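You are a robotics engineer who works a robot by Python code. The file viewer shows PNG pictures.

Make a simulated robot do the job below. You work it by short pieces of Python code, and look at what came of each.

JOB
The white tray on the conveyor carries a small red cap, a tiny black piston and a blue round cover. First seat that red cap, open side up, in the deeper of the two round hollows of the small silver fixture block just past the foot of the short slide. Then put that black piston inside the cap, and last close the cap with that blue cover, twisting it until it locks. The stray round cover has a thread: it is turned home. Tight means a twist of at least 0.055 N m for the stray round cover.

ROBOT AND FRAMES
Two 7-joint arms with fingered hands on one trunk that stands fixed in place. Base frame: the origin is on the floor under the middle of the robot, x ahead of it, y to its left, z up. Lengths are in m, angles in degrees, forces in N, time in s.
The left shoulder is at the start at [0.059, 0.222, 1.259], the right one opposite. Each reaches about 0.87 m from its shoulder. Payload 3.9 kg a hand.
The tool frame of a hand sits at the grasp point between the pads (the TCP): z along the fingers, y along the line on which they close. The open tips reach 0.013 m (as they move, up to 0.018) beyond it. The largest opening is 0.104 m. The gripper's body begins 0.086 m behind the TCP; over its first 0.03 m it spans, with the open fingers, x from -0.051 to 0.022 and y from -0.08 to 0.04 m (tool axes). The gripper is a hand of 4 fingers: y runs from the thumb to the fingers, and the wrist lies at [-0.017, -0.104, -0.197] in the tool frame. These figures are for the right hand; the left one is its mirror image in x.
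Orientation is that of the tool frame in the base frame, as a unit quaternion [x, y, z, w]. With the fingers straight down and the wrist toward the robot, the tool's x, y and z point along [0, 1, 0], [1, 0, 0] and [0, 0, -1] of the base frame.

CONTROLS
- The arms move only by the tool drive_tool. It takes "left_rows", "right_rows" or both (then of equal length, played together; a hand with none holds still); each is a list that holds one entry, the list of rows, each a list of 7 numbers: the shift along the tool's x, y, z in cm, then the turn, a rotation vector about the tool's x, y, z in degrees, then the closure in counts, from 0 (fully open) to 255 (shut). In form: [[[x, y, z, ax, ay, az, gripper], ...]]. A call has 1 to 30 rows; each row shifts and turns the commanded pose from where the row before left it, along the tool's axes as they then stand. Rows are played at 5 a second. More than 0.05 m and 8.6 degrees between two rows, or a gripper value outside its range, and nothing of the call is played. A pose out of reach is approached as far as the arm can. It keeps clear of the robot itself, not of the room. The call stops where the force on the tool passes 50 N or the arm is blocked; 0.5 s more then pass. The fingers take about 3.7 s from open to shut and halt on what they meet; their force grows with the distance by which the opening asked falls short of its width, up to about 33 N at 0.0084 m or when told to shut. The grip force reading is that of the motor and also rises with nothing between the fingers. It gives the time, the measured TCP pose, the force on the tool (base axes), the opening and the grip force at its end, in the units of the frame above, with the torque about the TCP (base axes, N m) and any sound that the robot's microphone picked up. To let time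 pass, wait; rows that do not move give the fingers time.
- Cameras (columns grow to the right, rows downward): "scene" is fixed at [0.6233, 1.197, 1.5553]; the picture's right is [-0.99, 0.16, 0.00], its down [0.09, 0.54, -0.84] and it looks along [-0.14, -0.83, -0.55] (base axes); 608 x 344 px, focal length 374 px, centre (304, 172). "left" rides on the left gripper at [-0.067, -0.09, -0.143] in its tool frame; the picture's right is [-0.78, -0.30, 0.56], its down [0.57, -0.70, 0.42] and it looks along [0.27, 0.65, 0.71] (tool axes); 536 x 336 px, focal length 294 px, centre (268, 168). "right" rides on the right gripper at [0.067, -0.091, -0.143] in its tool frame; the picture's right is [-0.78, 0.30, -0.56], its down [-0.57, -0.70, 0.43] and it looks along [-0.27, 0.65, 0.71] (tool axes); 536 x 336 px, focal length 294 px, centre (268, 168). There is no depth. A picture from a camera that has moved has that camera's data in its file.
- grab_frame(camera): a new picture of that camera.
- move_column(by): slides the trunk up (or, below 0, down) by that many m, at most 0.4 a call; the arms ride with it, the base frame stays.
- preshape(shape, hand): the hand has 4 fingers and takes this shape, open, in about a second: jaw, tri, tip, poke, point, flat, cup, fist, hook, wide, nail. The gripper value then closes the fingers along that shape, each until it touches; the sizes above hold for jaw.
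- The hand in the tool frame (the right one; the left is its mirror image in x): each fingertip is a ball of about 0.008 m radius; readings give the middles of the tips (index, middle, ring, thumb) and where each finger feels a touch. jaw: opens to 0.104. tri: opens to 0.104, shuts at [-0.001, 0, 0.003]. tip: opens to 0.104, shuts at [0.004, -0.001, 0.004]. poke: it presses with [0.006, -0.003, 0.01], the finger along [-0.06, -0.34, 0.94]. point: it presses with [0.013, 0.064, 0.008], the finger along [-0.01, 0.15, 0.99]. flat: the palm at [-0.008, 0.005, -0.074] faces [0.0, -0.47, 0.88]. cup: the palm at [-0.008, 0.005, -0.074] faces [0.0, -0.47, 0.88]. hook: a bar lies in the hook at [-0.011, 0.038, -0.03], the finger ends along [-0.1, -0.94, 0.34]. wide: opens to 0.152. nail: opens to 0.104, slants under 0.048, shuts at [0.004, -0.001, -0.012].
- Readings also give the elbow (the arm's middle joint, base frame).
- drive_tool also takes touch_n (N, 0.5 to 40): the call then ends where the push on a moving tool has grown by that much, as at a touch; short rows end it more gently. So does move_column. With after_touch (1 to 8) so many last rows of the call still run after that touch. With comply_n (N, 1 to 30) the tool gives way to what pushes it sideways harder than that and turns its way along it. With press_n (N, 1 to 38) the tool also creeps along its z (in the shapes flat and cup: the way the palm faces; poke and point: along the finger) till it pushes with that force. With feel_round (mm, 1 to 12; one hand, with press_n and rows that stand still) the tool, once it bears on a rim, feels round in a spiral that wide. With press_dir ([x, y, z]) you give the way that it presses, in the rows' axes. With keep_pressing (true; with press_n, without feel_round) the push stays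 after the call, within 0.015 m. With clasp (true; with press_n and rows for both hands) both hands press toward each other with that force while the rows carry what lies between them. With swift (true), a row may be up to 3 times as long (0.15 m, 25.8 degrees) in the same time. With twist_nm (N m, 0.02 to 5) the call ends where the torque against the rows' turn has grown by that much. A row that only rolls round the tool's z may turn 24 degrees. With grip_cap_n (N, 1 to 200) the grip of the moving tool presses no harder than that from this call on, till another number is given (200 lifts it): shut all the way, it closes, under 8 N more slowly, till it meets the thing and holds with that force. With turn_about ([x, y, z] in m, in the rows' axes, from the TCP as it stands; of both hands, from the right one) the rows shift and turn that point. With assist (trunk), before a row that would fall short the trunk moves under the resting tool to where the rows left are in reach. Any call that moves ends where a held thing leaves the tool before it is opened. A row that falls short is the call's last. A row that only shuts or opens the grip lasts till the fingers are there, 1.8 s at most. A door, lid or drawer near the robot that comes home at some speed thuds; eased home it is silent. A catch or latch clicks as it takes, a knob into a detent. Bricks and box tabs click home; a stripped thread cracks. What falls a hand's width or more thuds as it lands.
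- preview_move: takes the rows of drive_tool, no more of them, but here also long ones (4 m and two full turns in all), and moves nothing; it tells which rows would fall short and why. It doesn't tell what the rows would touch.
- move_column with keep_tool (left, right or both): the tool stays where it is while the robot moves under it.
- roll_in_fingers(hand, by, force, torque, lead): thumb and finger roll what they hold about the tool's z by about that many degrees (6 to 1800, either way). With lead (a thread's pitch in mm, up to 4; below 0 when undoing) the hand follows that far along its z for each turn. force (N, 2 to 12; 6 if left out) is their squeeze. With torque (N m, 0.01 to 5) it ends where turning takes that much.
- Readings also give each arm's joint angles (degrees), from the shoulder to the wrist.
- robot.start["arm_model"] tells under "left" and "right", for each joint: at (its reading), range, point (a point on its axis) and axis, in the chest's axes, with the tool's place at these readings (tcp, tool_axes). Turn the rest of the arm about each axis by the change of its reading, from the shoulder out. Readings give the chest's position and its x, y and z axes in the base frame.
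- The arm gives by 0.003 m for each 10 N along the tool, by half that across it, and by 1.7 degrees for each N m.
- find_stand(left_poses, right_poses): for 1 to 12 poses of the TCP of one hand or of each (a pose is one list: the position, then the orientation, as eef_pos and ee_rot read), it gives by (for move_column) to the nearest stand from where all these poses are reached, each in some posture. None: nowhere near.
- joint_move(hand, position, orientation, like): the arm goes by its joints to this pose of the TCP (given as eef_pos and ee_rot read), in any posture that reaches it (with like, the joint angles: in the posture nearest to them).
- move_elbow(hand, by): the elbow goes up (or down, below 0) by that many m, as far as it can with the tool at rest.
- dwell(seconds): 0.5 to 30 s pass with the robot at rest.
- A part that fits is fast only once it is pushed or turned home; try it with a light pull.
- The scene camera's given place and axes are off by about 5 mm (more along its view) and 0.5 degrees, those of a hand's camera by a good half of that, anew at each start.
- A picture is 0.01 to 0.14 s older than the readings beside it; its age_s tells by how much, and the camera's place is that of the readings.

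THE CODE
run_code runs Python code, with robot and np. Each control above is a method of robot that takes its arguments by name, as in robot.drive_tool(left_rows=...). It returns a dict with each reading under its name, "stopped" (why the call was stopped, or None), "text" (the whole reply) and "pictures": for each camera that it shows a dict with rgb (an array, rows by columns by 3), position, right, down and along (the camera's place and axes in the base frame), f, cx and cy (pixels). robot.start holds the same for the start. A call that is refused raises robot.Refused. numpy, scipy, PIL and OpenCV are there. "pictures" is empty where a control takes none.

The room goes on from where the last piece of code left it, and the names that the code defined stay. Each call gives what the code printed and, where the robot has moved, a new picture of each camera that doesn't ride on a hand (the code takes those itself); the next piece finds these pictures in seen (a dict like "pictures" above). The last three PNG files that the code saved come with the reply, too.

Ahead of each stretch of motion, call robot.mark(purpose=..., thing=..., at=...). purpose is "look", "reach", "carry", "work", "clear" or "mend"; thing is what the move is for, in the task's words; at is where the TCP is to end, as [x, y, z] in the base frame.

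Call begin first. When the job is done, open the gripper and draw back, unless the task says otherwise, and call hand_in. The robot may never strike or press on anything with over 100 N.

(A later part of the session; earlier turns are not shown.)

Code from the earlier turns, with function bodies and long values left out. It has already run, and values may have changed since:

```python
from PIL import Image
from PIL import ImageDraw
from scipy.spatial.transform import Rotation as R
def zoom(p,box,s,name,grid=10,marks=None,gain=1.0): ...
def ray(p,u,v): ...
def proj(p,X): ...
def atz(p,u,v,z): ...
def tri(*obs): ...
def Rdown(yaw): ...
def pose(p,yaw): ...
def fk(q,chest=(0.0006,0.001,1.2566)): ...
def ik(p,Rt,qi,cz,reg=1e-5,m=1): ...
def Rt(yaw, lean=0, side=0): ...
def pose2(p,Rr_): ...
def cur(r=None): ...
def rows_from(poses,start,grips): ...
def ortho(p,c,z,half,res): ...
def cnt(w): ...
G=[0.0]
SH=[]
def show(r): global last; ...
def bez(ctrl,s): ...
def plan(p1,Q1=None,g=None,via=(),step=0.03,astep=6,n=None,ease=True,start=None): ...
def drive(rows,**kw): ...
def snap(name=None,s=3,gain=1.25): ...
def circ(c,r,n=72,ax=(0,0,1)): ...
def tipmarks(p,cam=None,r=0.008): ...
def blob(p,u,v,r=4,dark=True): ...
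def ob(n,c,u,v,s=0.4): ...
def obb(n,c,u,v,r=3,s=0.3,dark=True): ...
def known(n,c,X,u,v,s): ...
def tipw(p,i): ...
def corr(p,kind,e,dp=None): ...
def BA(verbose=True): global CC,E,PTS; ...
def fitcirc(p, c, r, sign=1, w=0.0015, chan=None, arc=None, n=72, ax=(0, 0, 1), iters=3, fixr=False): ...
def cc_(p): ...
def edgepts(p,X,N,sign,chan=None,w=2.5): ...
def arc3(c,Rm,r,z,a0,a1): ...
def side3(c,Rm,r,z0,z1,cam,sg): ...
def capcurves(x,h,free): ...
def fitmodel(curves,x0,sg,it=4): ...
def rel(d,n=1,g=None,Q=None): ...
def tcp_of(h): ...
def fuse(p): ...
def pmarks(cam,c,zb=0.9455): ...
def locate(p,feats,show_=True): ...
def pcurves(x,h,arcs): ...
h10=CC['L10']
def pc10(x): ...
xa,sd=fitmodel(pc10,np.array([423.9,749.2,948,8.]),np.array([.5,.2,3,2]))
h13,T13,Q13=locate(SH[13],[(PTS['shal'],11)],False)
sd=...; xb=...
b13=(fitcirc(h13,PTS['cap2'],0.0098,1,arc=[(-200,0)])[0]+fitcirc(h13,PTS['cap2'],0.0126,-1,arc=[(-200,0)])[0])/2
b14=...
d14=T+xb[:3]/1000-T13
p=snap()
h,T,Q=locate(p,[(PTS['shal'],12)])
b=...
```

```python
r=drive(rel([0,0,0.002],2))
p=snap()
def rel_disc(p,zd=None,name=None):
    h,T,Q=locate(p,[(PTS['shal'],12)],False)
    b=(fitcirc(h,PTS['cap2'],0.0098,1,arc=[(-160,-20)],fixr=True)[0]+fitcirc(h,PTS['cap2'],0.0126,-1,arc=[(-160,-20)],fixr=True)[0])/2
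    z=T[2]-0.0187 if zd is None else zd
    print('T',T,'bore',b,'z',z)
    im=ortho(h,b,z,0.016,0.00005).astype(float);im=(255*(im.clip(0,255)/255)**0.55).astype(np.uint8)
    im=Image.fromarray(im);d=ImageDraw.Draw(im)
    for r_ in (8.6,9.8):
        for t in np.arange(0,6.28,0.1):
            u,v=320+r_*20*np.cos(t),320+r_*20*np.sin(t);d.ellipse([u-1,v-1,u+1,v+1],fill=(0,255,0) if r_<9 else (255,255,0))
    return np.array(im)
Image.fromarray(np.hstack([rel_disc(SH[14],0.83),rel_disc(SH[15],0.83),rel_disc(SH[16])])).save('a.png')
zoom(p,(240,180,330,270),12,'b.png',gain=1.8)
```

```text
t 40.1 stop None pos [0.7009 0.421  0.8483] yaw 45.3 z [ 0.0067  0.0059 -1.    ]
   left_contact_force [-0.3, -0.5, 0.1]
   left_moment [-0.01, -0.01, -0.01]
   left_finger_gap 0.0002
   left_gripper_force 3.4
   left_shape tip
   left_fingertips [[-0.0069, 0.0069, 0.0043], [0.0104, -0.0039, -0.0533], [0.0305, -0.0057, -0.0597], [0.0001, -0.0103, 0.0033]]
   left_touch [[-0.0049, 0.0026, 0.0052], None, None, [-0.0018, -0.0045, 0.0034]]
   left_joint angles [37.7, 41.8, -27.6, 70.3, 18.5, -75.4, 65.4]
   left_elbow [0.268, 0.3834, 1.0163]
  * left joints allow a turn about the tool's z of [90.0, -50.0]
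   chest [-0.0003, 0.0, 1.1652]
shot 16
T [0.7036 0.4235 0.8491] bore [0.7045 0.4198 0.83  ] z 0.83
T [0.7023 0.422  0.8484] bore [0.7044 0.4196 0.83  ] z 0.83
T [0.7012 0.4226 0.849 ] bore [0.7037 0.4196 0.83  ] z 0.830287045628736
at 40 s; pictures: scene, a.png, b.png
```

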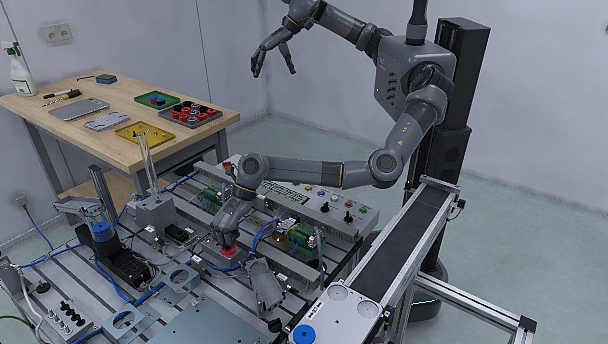

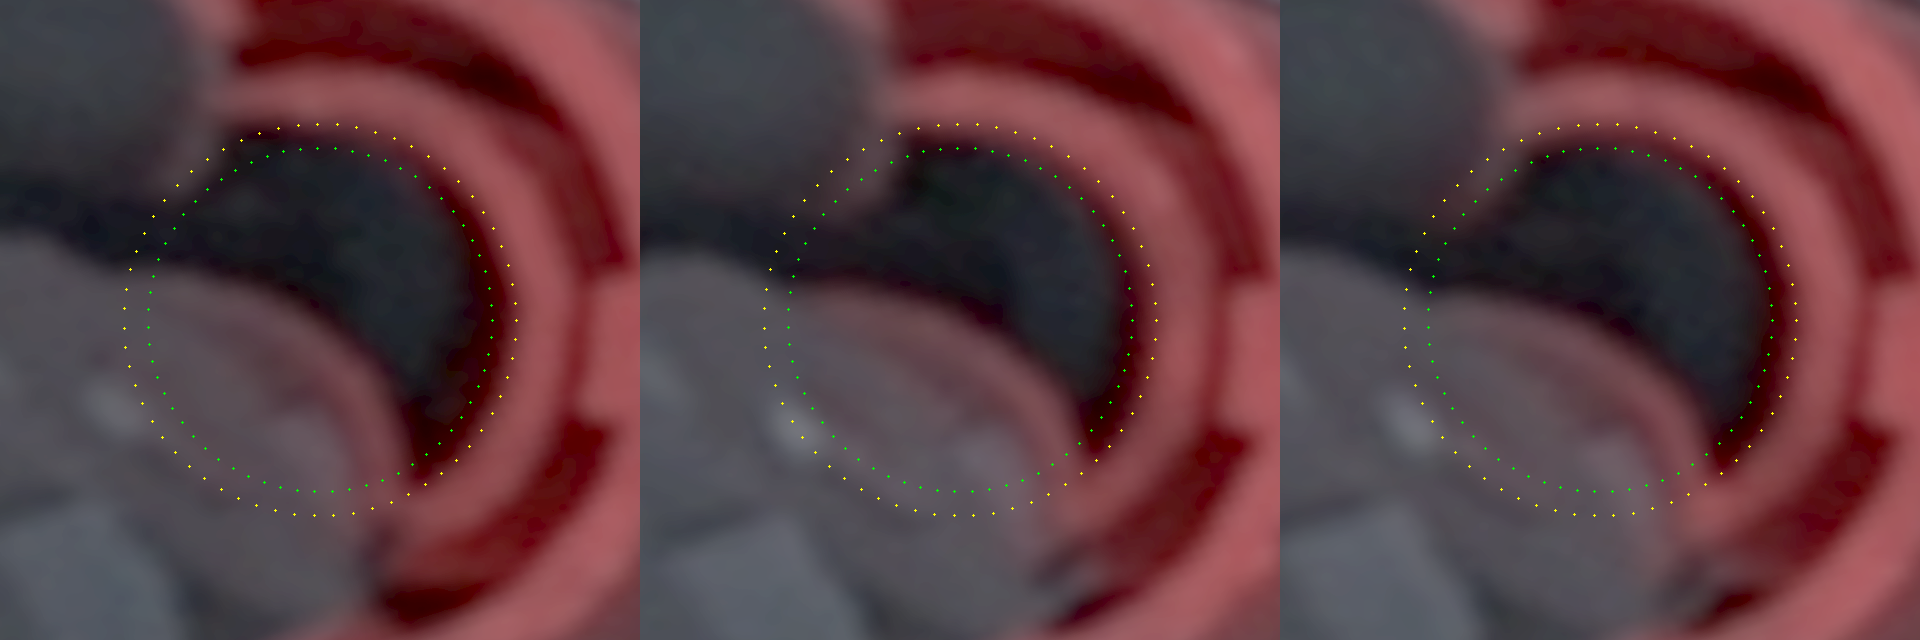

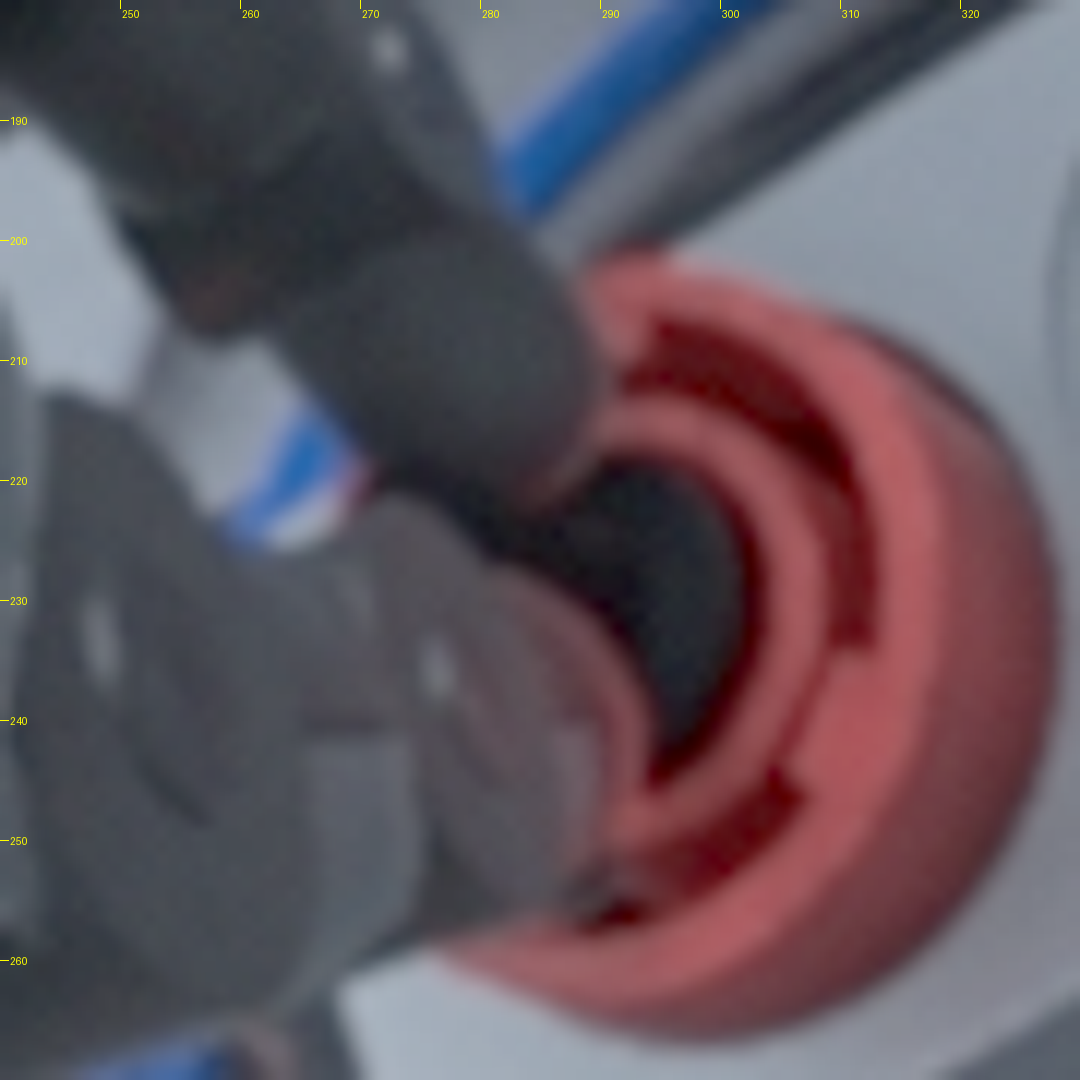

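```python
r=drive(rel([0,-0.0008,0],1)+rel([0,0,0],1)+rel([0,0,-0.0065],5),touch_n=2.5)
p=snap()
Image.fromarray(np.hstack([rel_disc(SH[16]),rel_disc(SH[17],0.83)])).save('a.png')
zoom(p,(240,180,330,270),12,'b.png',gain=1.8)
```

```text
t 41.8 stop None pos [0.7032 0.4205 0.8437] yaw 45.3 z [ 0.0067  0.0059 -1.    ]
   left_contact_force [0.3, -0.4, 0.1]
   left_moment [0.03, -0.04, 0.0]
   left_finger_gap 0.0002
   left_gripper_force 2.9
   left_shape tip
   left_fingertips [[-0.0069, 0.0069, 0.0043], [0.0104, -0.0039, -0.0533], [0.0305, -0.0057, -0.0597], [0.0001, -0.0103, 0.0033]]
   left_touch [[-0.0048, 0.0035, 0.0042], None, None, [-0.0023, -0.0041, 0.0037]]
   left_joint angles [37.8, 41.2, -27.9, 69.4, 18.1, -74.5, 65.6]
   left_elbow [0.268, 0.3804, 1.0126]
  * left joints allow a turn about the tool's z of [90.0, -50.0]
   chest [-0.0002, 0.0, 1.1652]
shot 17
T [0.7012 0.4226 0.849 ] bore [0.7037 0.4196 0.83  ] z 0.830287045628736
T [0.7028 0.4215 0.8432] bore [0.7043 0.4192 0.83  ] z 0.83
at 42 s; pictures: scene, a.png, b.png
```

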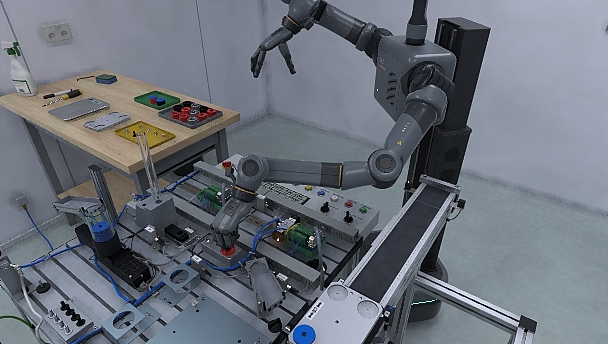

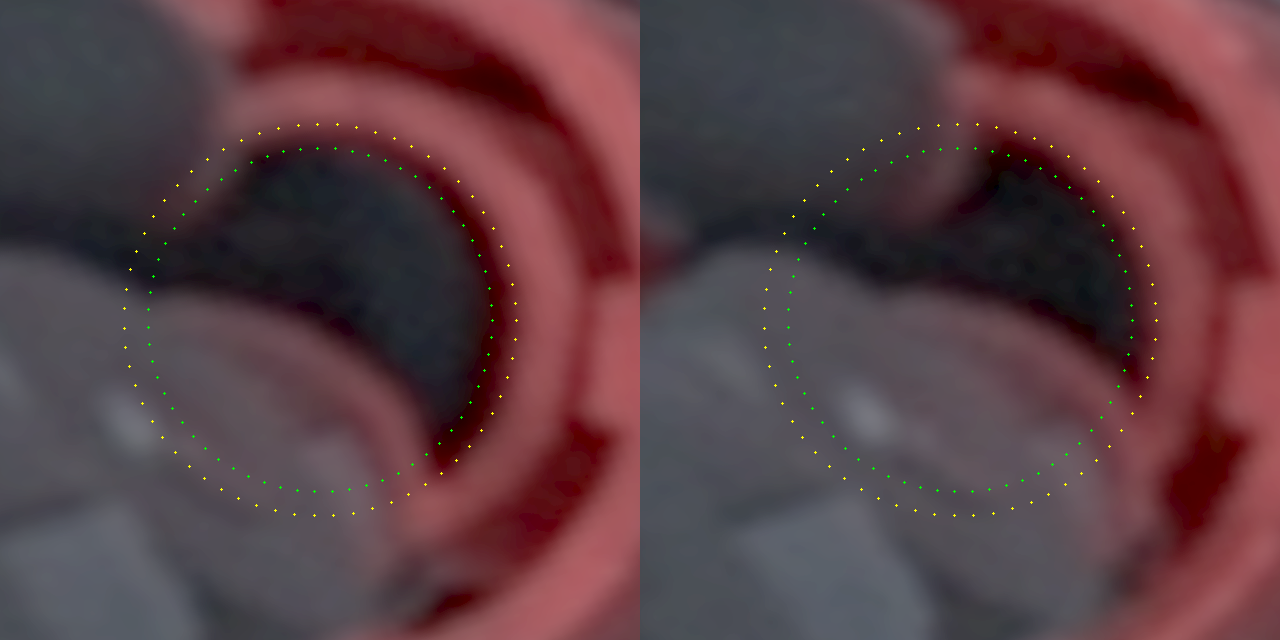

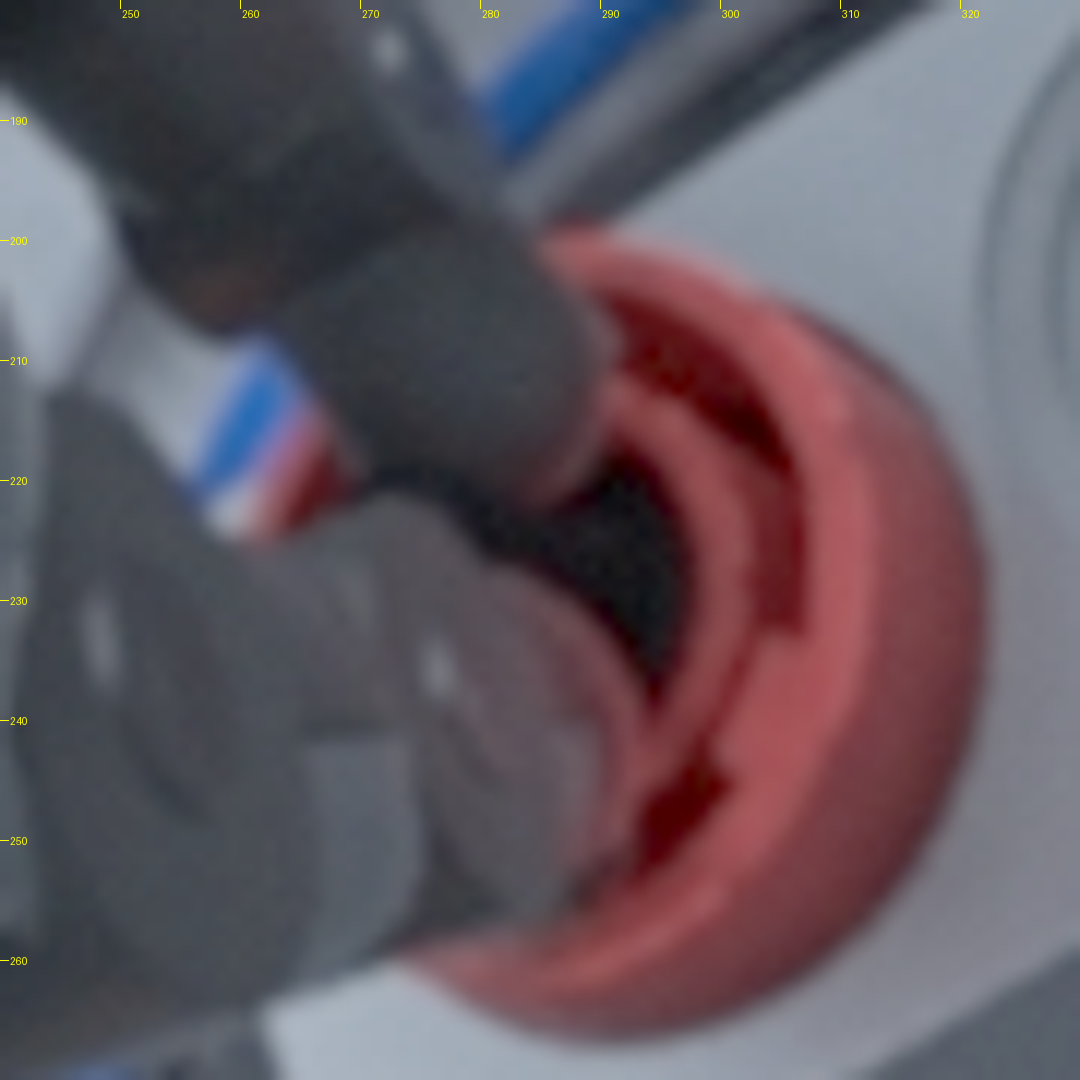

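```python
robot.mark(purpose='clear',thing='tiny black piston',at=[0.698,0.428,0.895])
r=drive([[0,0,0,0,0,0,cnt(0.013)]])
p=snap()
zoom(p,(240,180,330,270),10,'a.png',gain=1.8)
if 'left_touch' not in r or not any(r['left_touch']):
    p0=cur()[0]
    r=drive(plan((0.698,0.430,0.895),via=[p0+[0,0,0.035]],step=0.02))
    p=snap()
    zoom(p,(270,190,370,290),11,'b.png',gain=1.8)
    zoom(p['scene'],(205,220,250,262),24,'c.png',gain=1.5)
```

```text
t 43.3 stop None pos [0.7023 0.4206 0.8441] yaw 45.3 z [ 0.0086  0.0051 -1.    ]
   left_contact_force [1.0, -0.2, 1.2]
   left_mean force [0.13, 0.31, 0.65]
   left_moment [-0.02, -0.02, 0.02]
   left_finger_gap 0.0181
   left_gripper_force 5.2
   left_shape tip
   left_fingertips [[-0.0075, 0.0155, 0.0034], [0.0111, -0.0035, -0.0464], [0.0293, -0.0073, -0.0551], [-0.002, -0.017, 0.0015]]
   left_touch [[-0.0121, 0.0166, 0.0132], None, None, None]
   left_joint angles [37.8, 41.3, -27.9, 69.5, 18.1, -74.6, 65.6]
   left_elbow [0.2671, 0.3816, 1.0141]
  * left joints allow a turn about the tool's z of [90.0, -50.0]
   chest [-0.0005, -0.0001, 1.1652]
shot 18
at 43 s; pictures: scene, a.png
```

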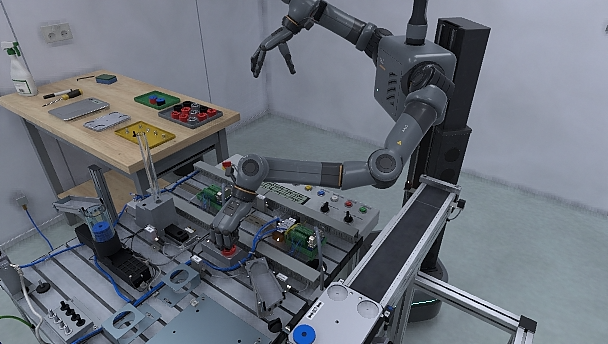

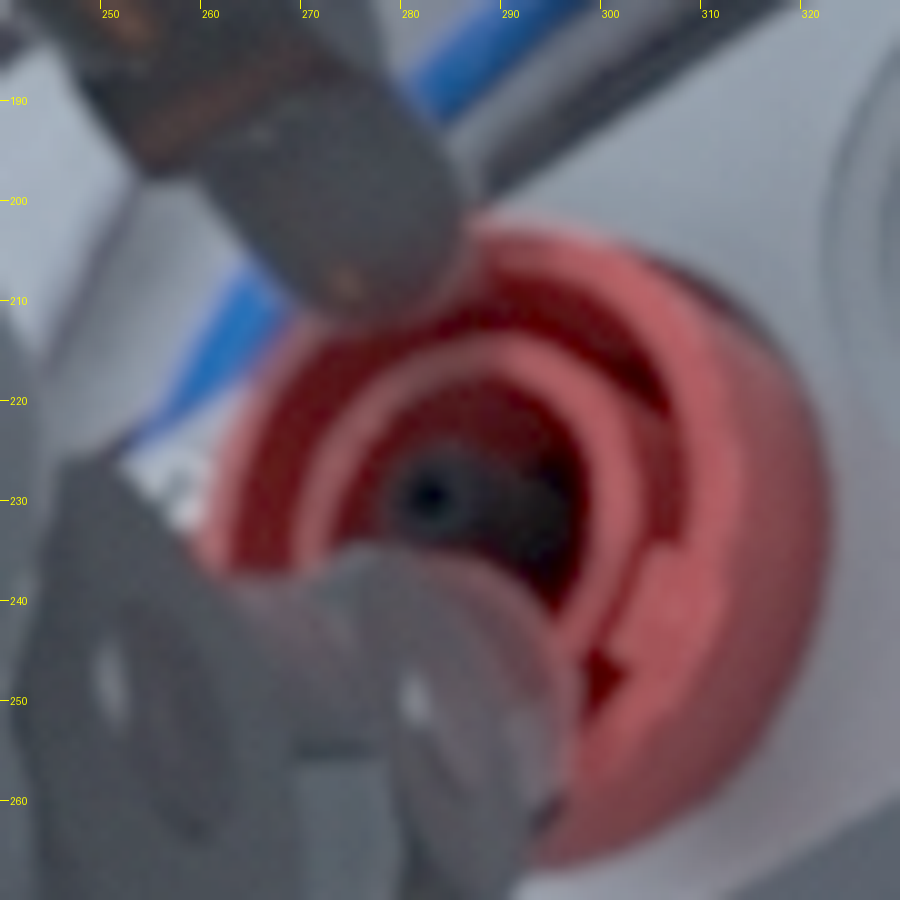

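```python
p0=cur()[0]
r=drive(plan((0.699,0.426,0.893),via=[p0+[0,0,0.02],p0+[0,0,0.035]],n=8))
p=snap()
h,T,Q=locate(p,[(PTS['shal'],10)])
b=(fitcirc(h,PTS['cap2'],0.0098,1)[0]+fitcirc(h,PTS['cap2'],0.0126,-1)[0])/2
print(T,b)
zoom(p,(270,190,370,290),11,'b.png',gain=1.8)
zoom(p['scene'],(205,220,250,262),24,'c.png',gain=1.5)
```

```text
t 43.9 stop stopped in row 2 (left hand): the held thing left the tool; the commanded pose is now the measured one pos [0.7041 0.4214 0.8464] yaw 45.3 z [ 0.006  0.004 -1.   ]
   left_contact_force [0.0, 0.2, 0.6]
   left_moment [-0.02, 0.04, 0.03]
   left_finger_gap 0.0112
   left_gripper_force 0.0
   left_shape tip
   left_fingertips [[-0.0082, 0.0125, 0.0038], [0.0113, -0.0044, -0.0469], [0.0293, -0.0073, -0.0551], [0.0001, -0.0126, 0.0026]]
   left_joint angles [37.9, 41.4, -27.8, 69.6, 18.2, -74.8, 65.5]
   left_elbow [0.2696, 0.3787, 1.0154]
  * left joints allow a turn about the tool's z of [90.0, -50.0]
  * stopped in row 2 (left hand) the held thing left the tool; the commanded pose is now the measured one
   chest [-0.0004, -0.0001, 1.1652]
shot 19
res [ 0.   0.2  0.   0.8 -0.1 -0.4  0.   0.1]
[0.7027 0.4216 0.8457] [0.7031 0.4185 0.83  ]
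at 44 s; pictures: scene, b.png, c.png
```

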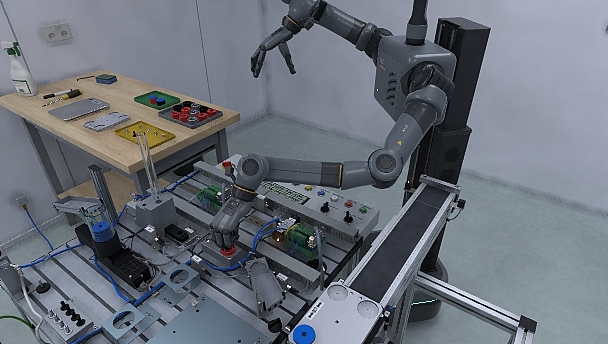

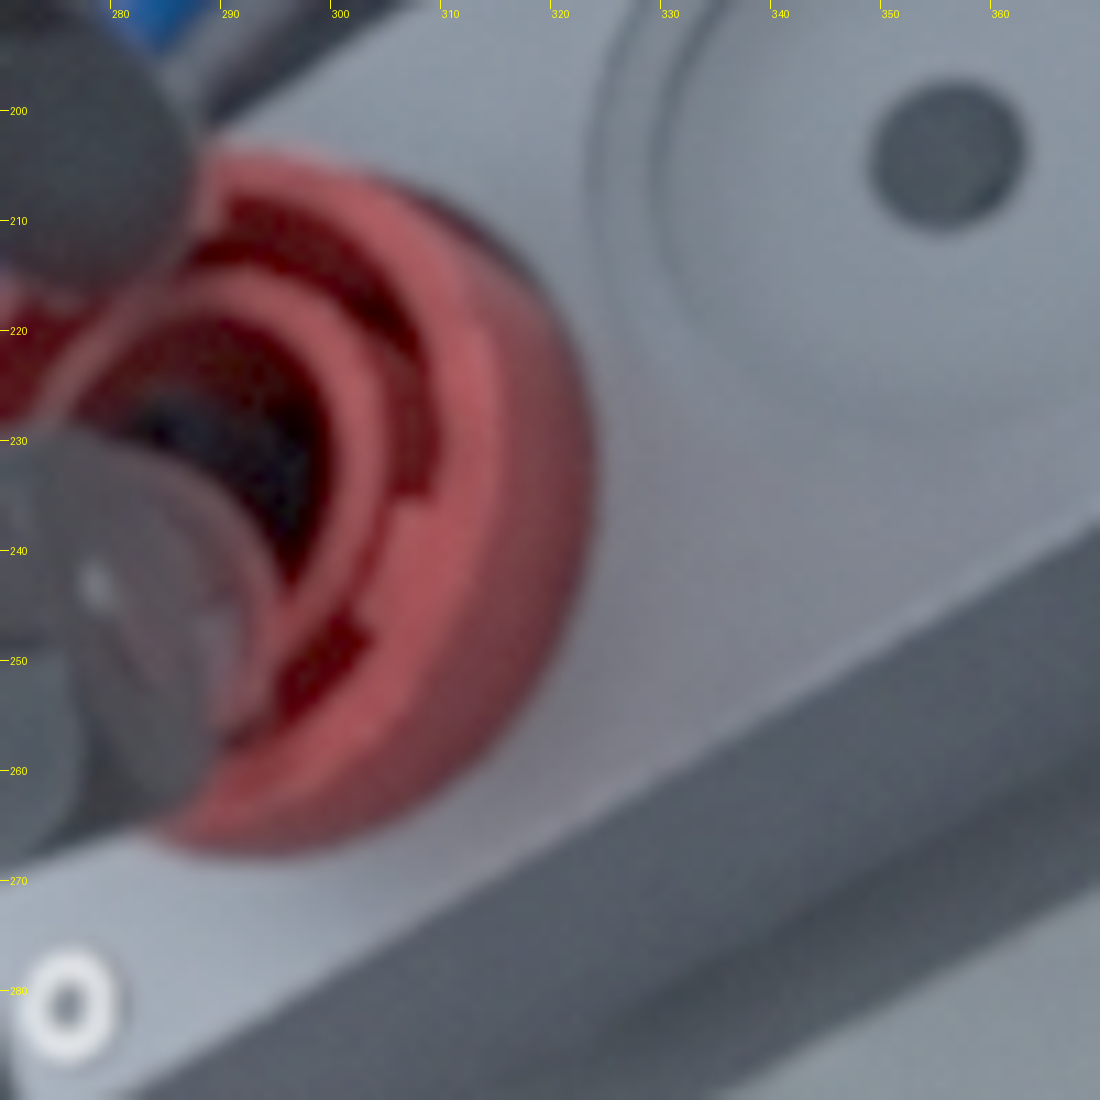

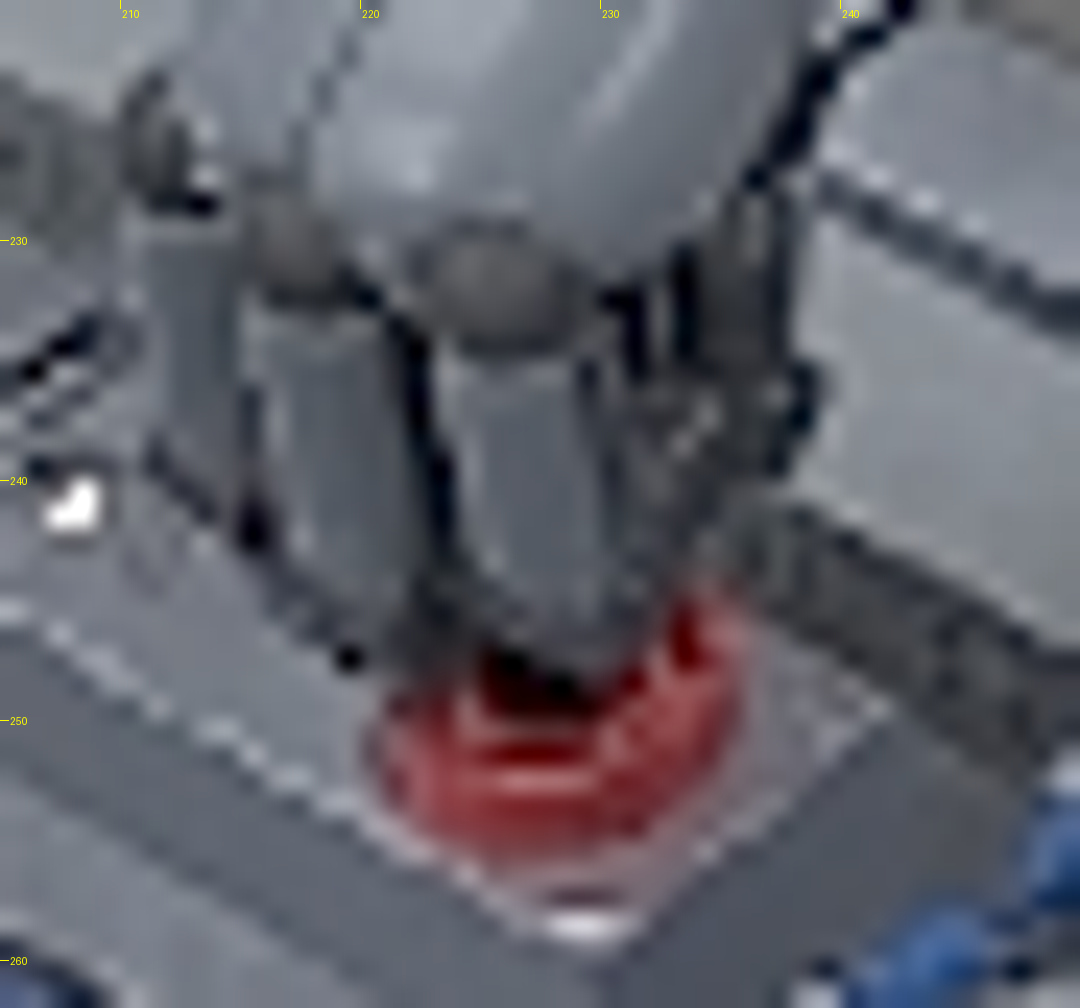

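```python
p0=cur()[0]
r=drive(plan((0.699,0.426,0.893),g=cnt(0.04),via=[p0+[0,0,0.03]],n=6))
p=snap()
h,T,Q=locate(p,[(PTS['shal'],10)])
b=(fitcirc(h,PTS['cap2'],0.0098,1)[0]+fitcirc(h,PTS['cap2'],0.0126,-1)[0])/2
print(T,b)
zoom(p,(270,190,370,290),11,'b.png',gain=1.8)
cv=PTS['cover']
ims=[ortho(c_,cv,0.9488,0.05,0.00016) for c_ in (CC['L10'],CC['L2'],CC['S'])]
Image.fromarray(np.hstack(ims)).save('a.png')
h12=locate(SH[12],[(PTS['th'],6),(PTS['cover'],7)],False)[0]
u,v=proj(h12,cv).astype(int)
zoom(SH[12],(u-35,v-30,u+35,v+30),16,'c.png',gain=1.5,marks=[tuple(x) for x in proj(h12,circ(cv,0.02,48))]+[(*x,(255,255,0)) for x in proj(h12,circ([cv[0],cv[1],0.9488],0.0207,48))])
```

```text
t 45.6 stop None pos [0.6976 0.4248 0.8923] yaw 45.3 z [ 0.006  0.004 -1.   ]
   left_contact_force [-0.1, -0.7, 0.3]
   left_moment [-0.01, 0.03, 0.02]
   left_finger_gap 0.0413
   left_gripper_force 0.2
   left_shape tip
   left_fingertips [[-0.0089, 0.0272, 0.0037], [0.0113, -0.0042, -0.046], [0.0297, -0.0066, -0.0543], [0.0002, -0.0292, 0.0035]]
   left_joint angles [38.5, 43.9, -24.6, 74.9, 20.1, -80.5, 63.2]
   left_elbow [0.2666, 0.3932, 1.0259]
  * left joints allow a turn about the tool's z of [100.0, -60.0]
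   chest [-0.0003, 0.0, 1.1652]
shot 20
res [-0.3  0.  -1.1  0.1  0.3 -0.  -0.6  0.1]
[0.6973 0.4266 0.8925] [0.7031 0.4188 0.83  ]
at 46 s; pictures: scene, b.png, a.png, c.png
```

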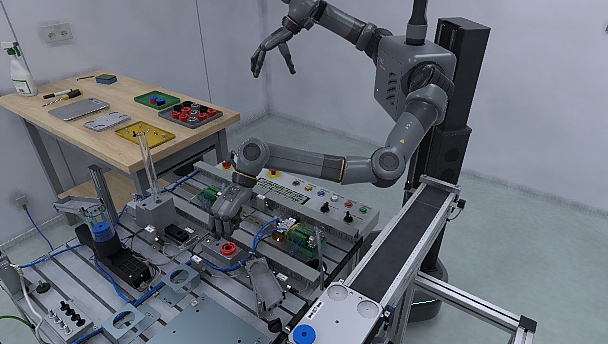

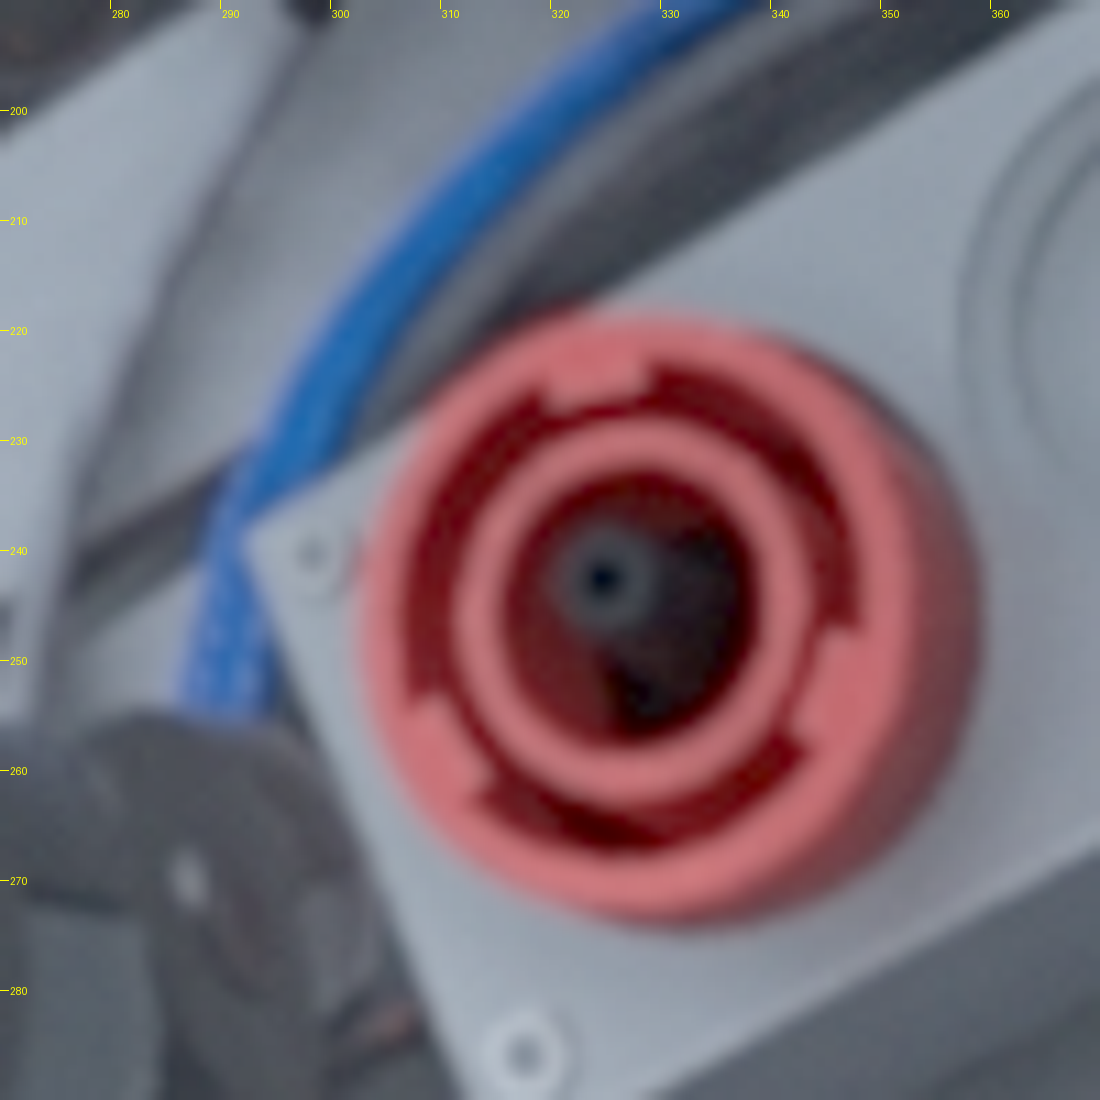

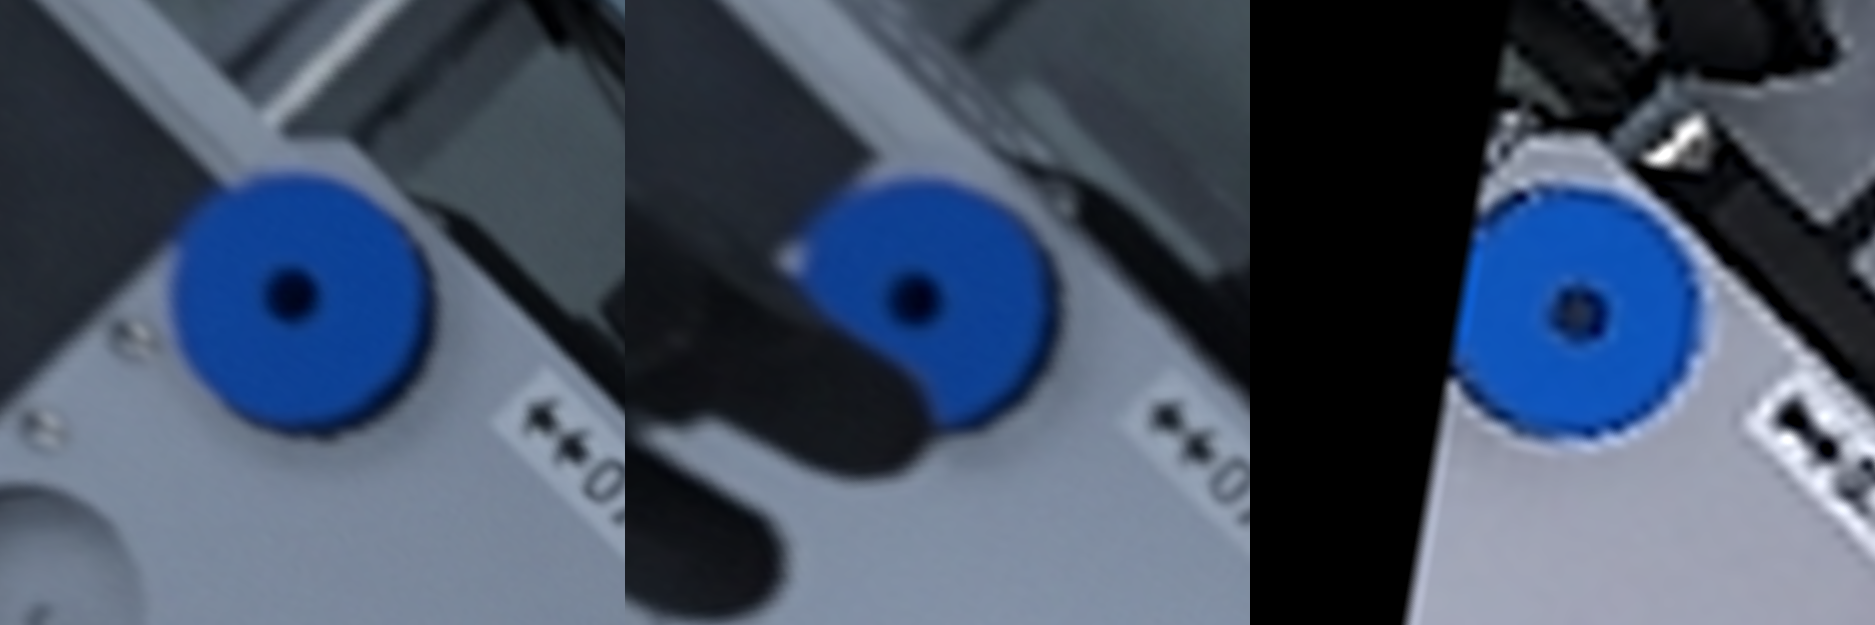

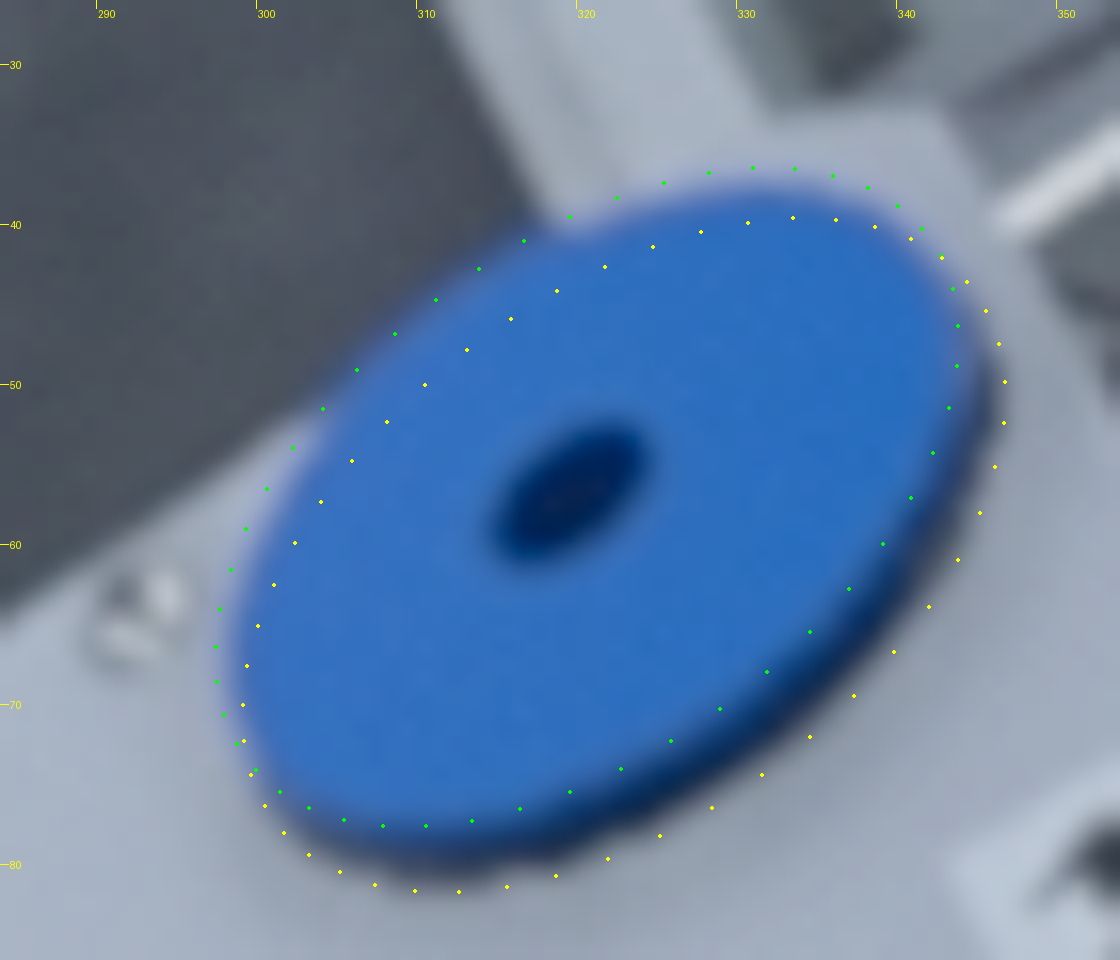

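```python
h18=locate(SH[18],[(PTS['shal'],12)],False)[0]
print('rod top',tri((h18,240+432/10,180+496/10),(h,270+603/11,190+577/11)))
Qc=Rt(57)
tg=cv-Qc.apply([-0.0045,-0.001,0]);tg[2]=0.952
print(tg,ik(tg,Qc,np.array([50,60,-20,60,50,-60,15.]),1.165))
print(robot.preview_move(left_rows=[rows_from([(tg+[0,0,0.1],Qc),(tg,Qc)],cur(),[G[0]]*2)])['text'])
robot.mark(purpose='reach',thing='blue round cover',at=list(map(float,tg)))
show(robot.preshape(shape='nail',hand='left'));G[0]=0
hv=tg+[0,0,0.04]
rows=plan(hv,Qc,cnt(0.047),via=[(0.68,0.445,1.03),(0.56,0.74,1.07),hv+[0,0,0.05]],step=0.035)
pv=robot.preview_move(left_rows=[rows])['text'];print(len(rows),pv)
if pv.startswith('every'):
    r=drive(rows)
    p=snap('a.png')
    zoom(p,(230,160,360,310),8,'b.png',gain=1.6,marks=tipmarks(p,cc_(fuse(p)),0.007))
    zoom(p['scene'],(260,254,360,344),12,'c.png',gain=1.5)
```

```text
rod top (array([0.7043, 0.4206, 0.8308]), [array([ 0.03, -0.11]), array([-0.03,  0.09])])
[0.5534 0.7964 0.952 ] (array([ 45.6438,  67.9866, -20.9634,  33.0938,  47.6765, -59.5109,
        28.8541]), np.float64(2.030462852384259e-06), np.float64(0.0005080686642099217))
every row is in reach
left fingertips at the last pose, as now bent (base frame): [[0.576, 0.815, 0.948], [0.542, 0.8, 0.998], [0.525, 0.808, 1.006], [0.538, 0.773, 0.949]]
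t 46.5 stop None pos [0.6975 0.425  0.8921] yaw 45.3 z [ 0.0067  0.0059 -1.    ]
   left_contact_force [-0.3, -0.6, 0.3]
   left_moment [0.0, 0.0, -0.01]
   left_finger_gap 0.0915
   left_gripper_force 0.0
   left_shape nail
   left_fingertips [[-0.0123, 0.0582, 0.0022], [0.0113, -0.0042, -0.046], [0.0297, -0.0066, -0.0543], [0.0009, -0.0593, 0.001]]
   left_joint angles [38.5, 43.9, -24.7, 74.9, 20.1, -80.5, 63.2]
   left_elbow [0.2666, 0.3932, 1.0259]
   chest [-0.0003, 0.0, 1.1652]
21 every row is in reach
left fingertips at the last pose, as now bent (base frame): [[0.596, 0.839, 0.989], [0.543, 0.8, 1.038], [0.525, 0.808, 1.046], [0.521, 0.747, 0.991]]
t 52.1 stop None pos [0.5558 0.7968 0.9924] yaw 56.9 z [ 0.  0. -1.]
   left_contact_force [-0.2, 0.2, 0.0]
   left_moment [-0.03, 0.0, -0.03]
   left_finger_gap 0.0436
   left_gripper_force 0.0
   left_shape nail
   left_fingertips [[-0.0102, 0.0278, -0.0112], [0.011, -0.0034, -0.0472], [0.0302, -0.0073, -0.0554], [-0.001, -0.0303, -0.0133]]
   left_joint angles [52.3, 65.9, -12.1, 28.0, 38.1, -63.6, 23.1]
   left_elbow [0.2615, 0.4529, 1.1468]
  * left joints allow a turn about the tool's z of [10.0, -10.0]
   chest [-0.0002, 0.0, 1.1652]
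shot 21
at 52 s; pictures: scene, a.png, b.png, c.png
```

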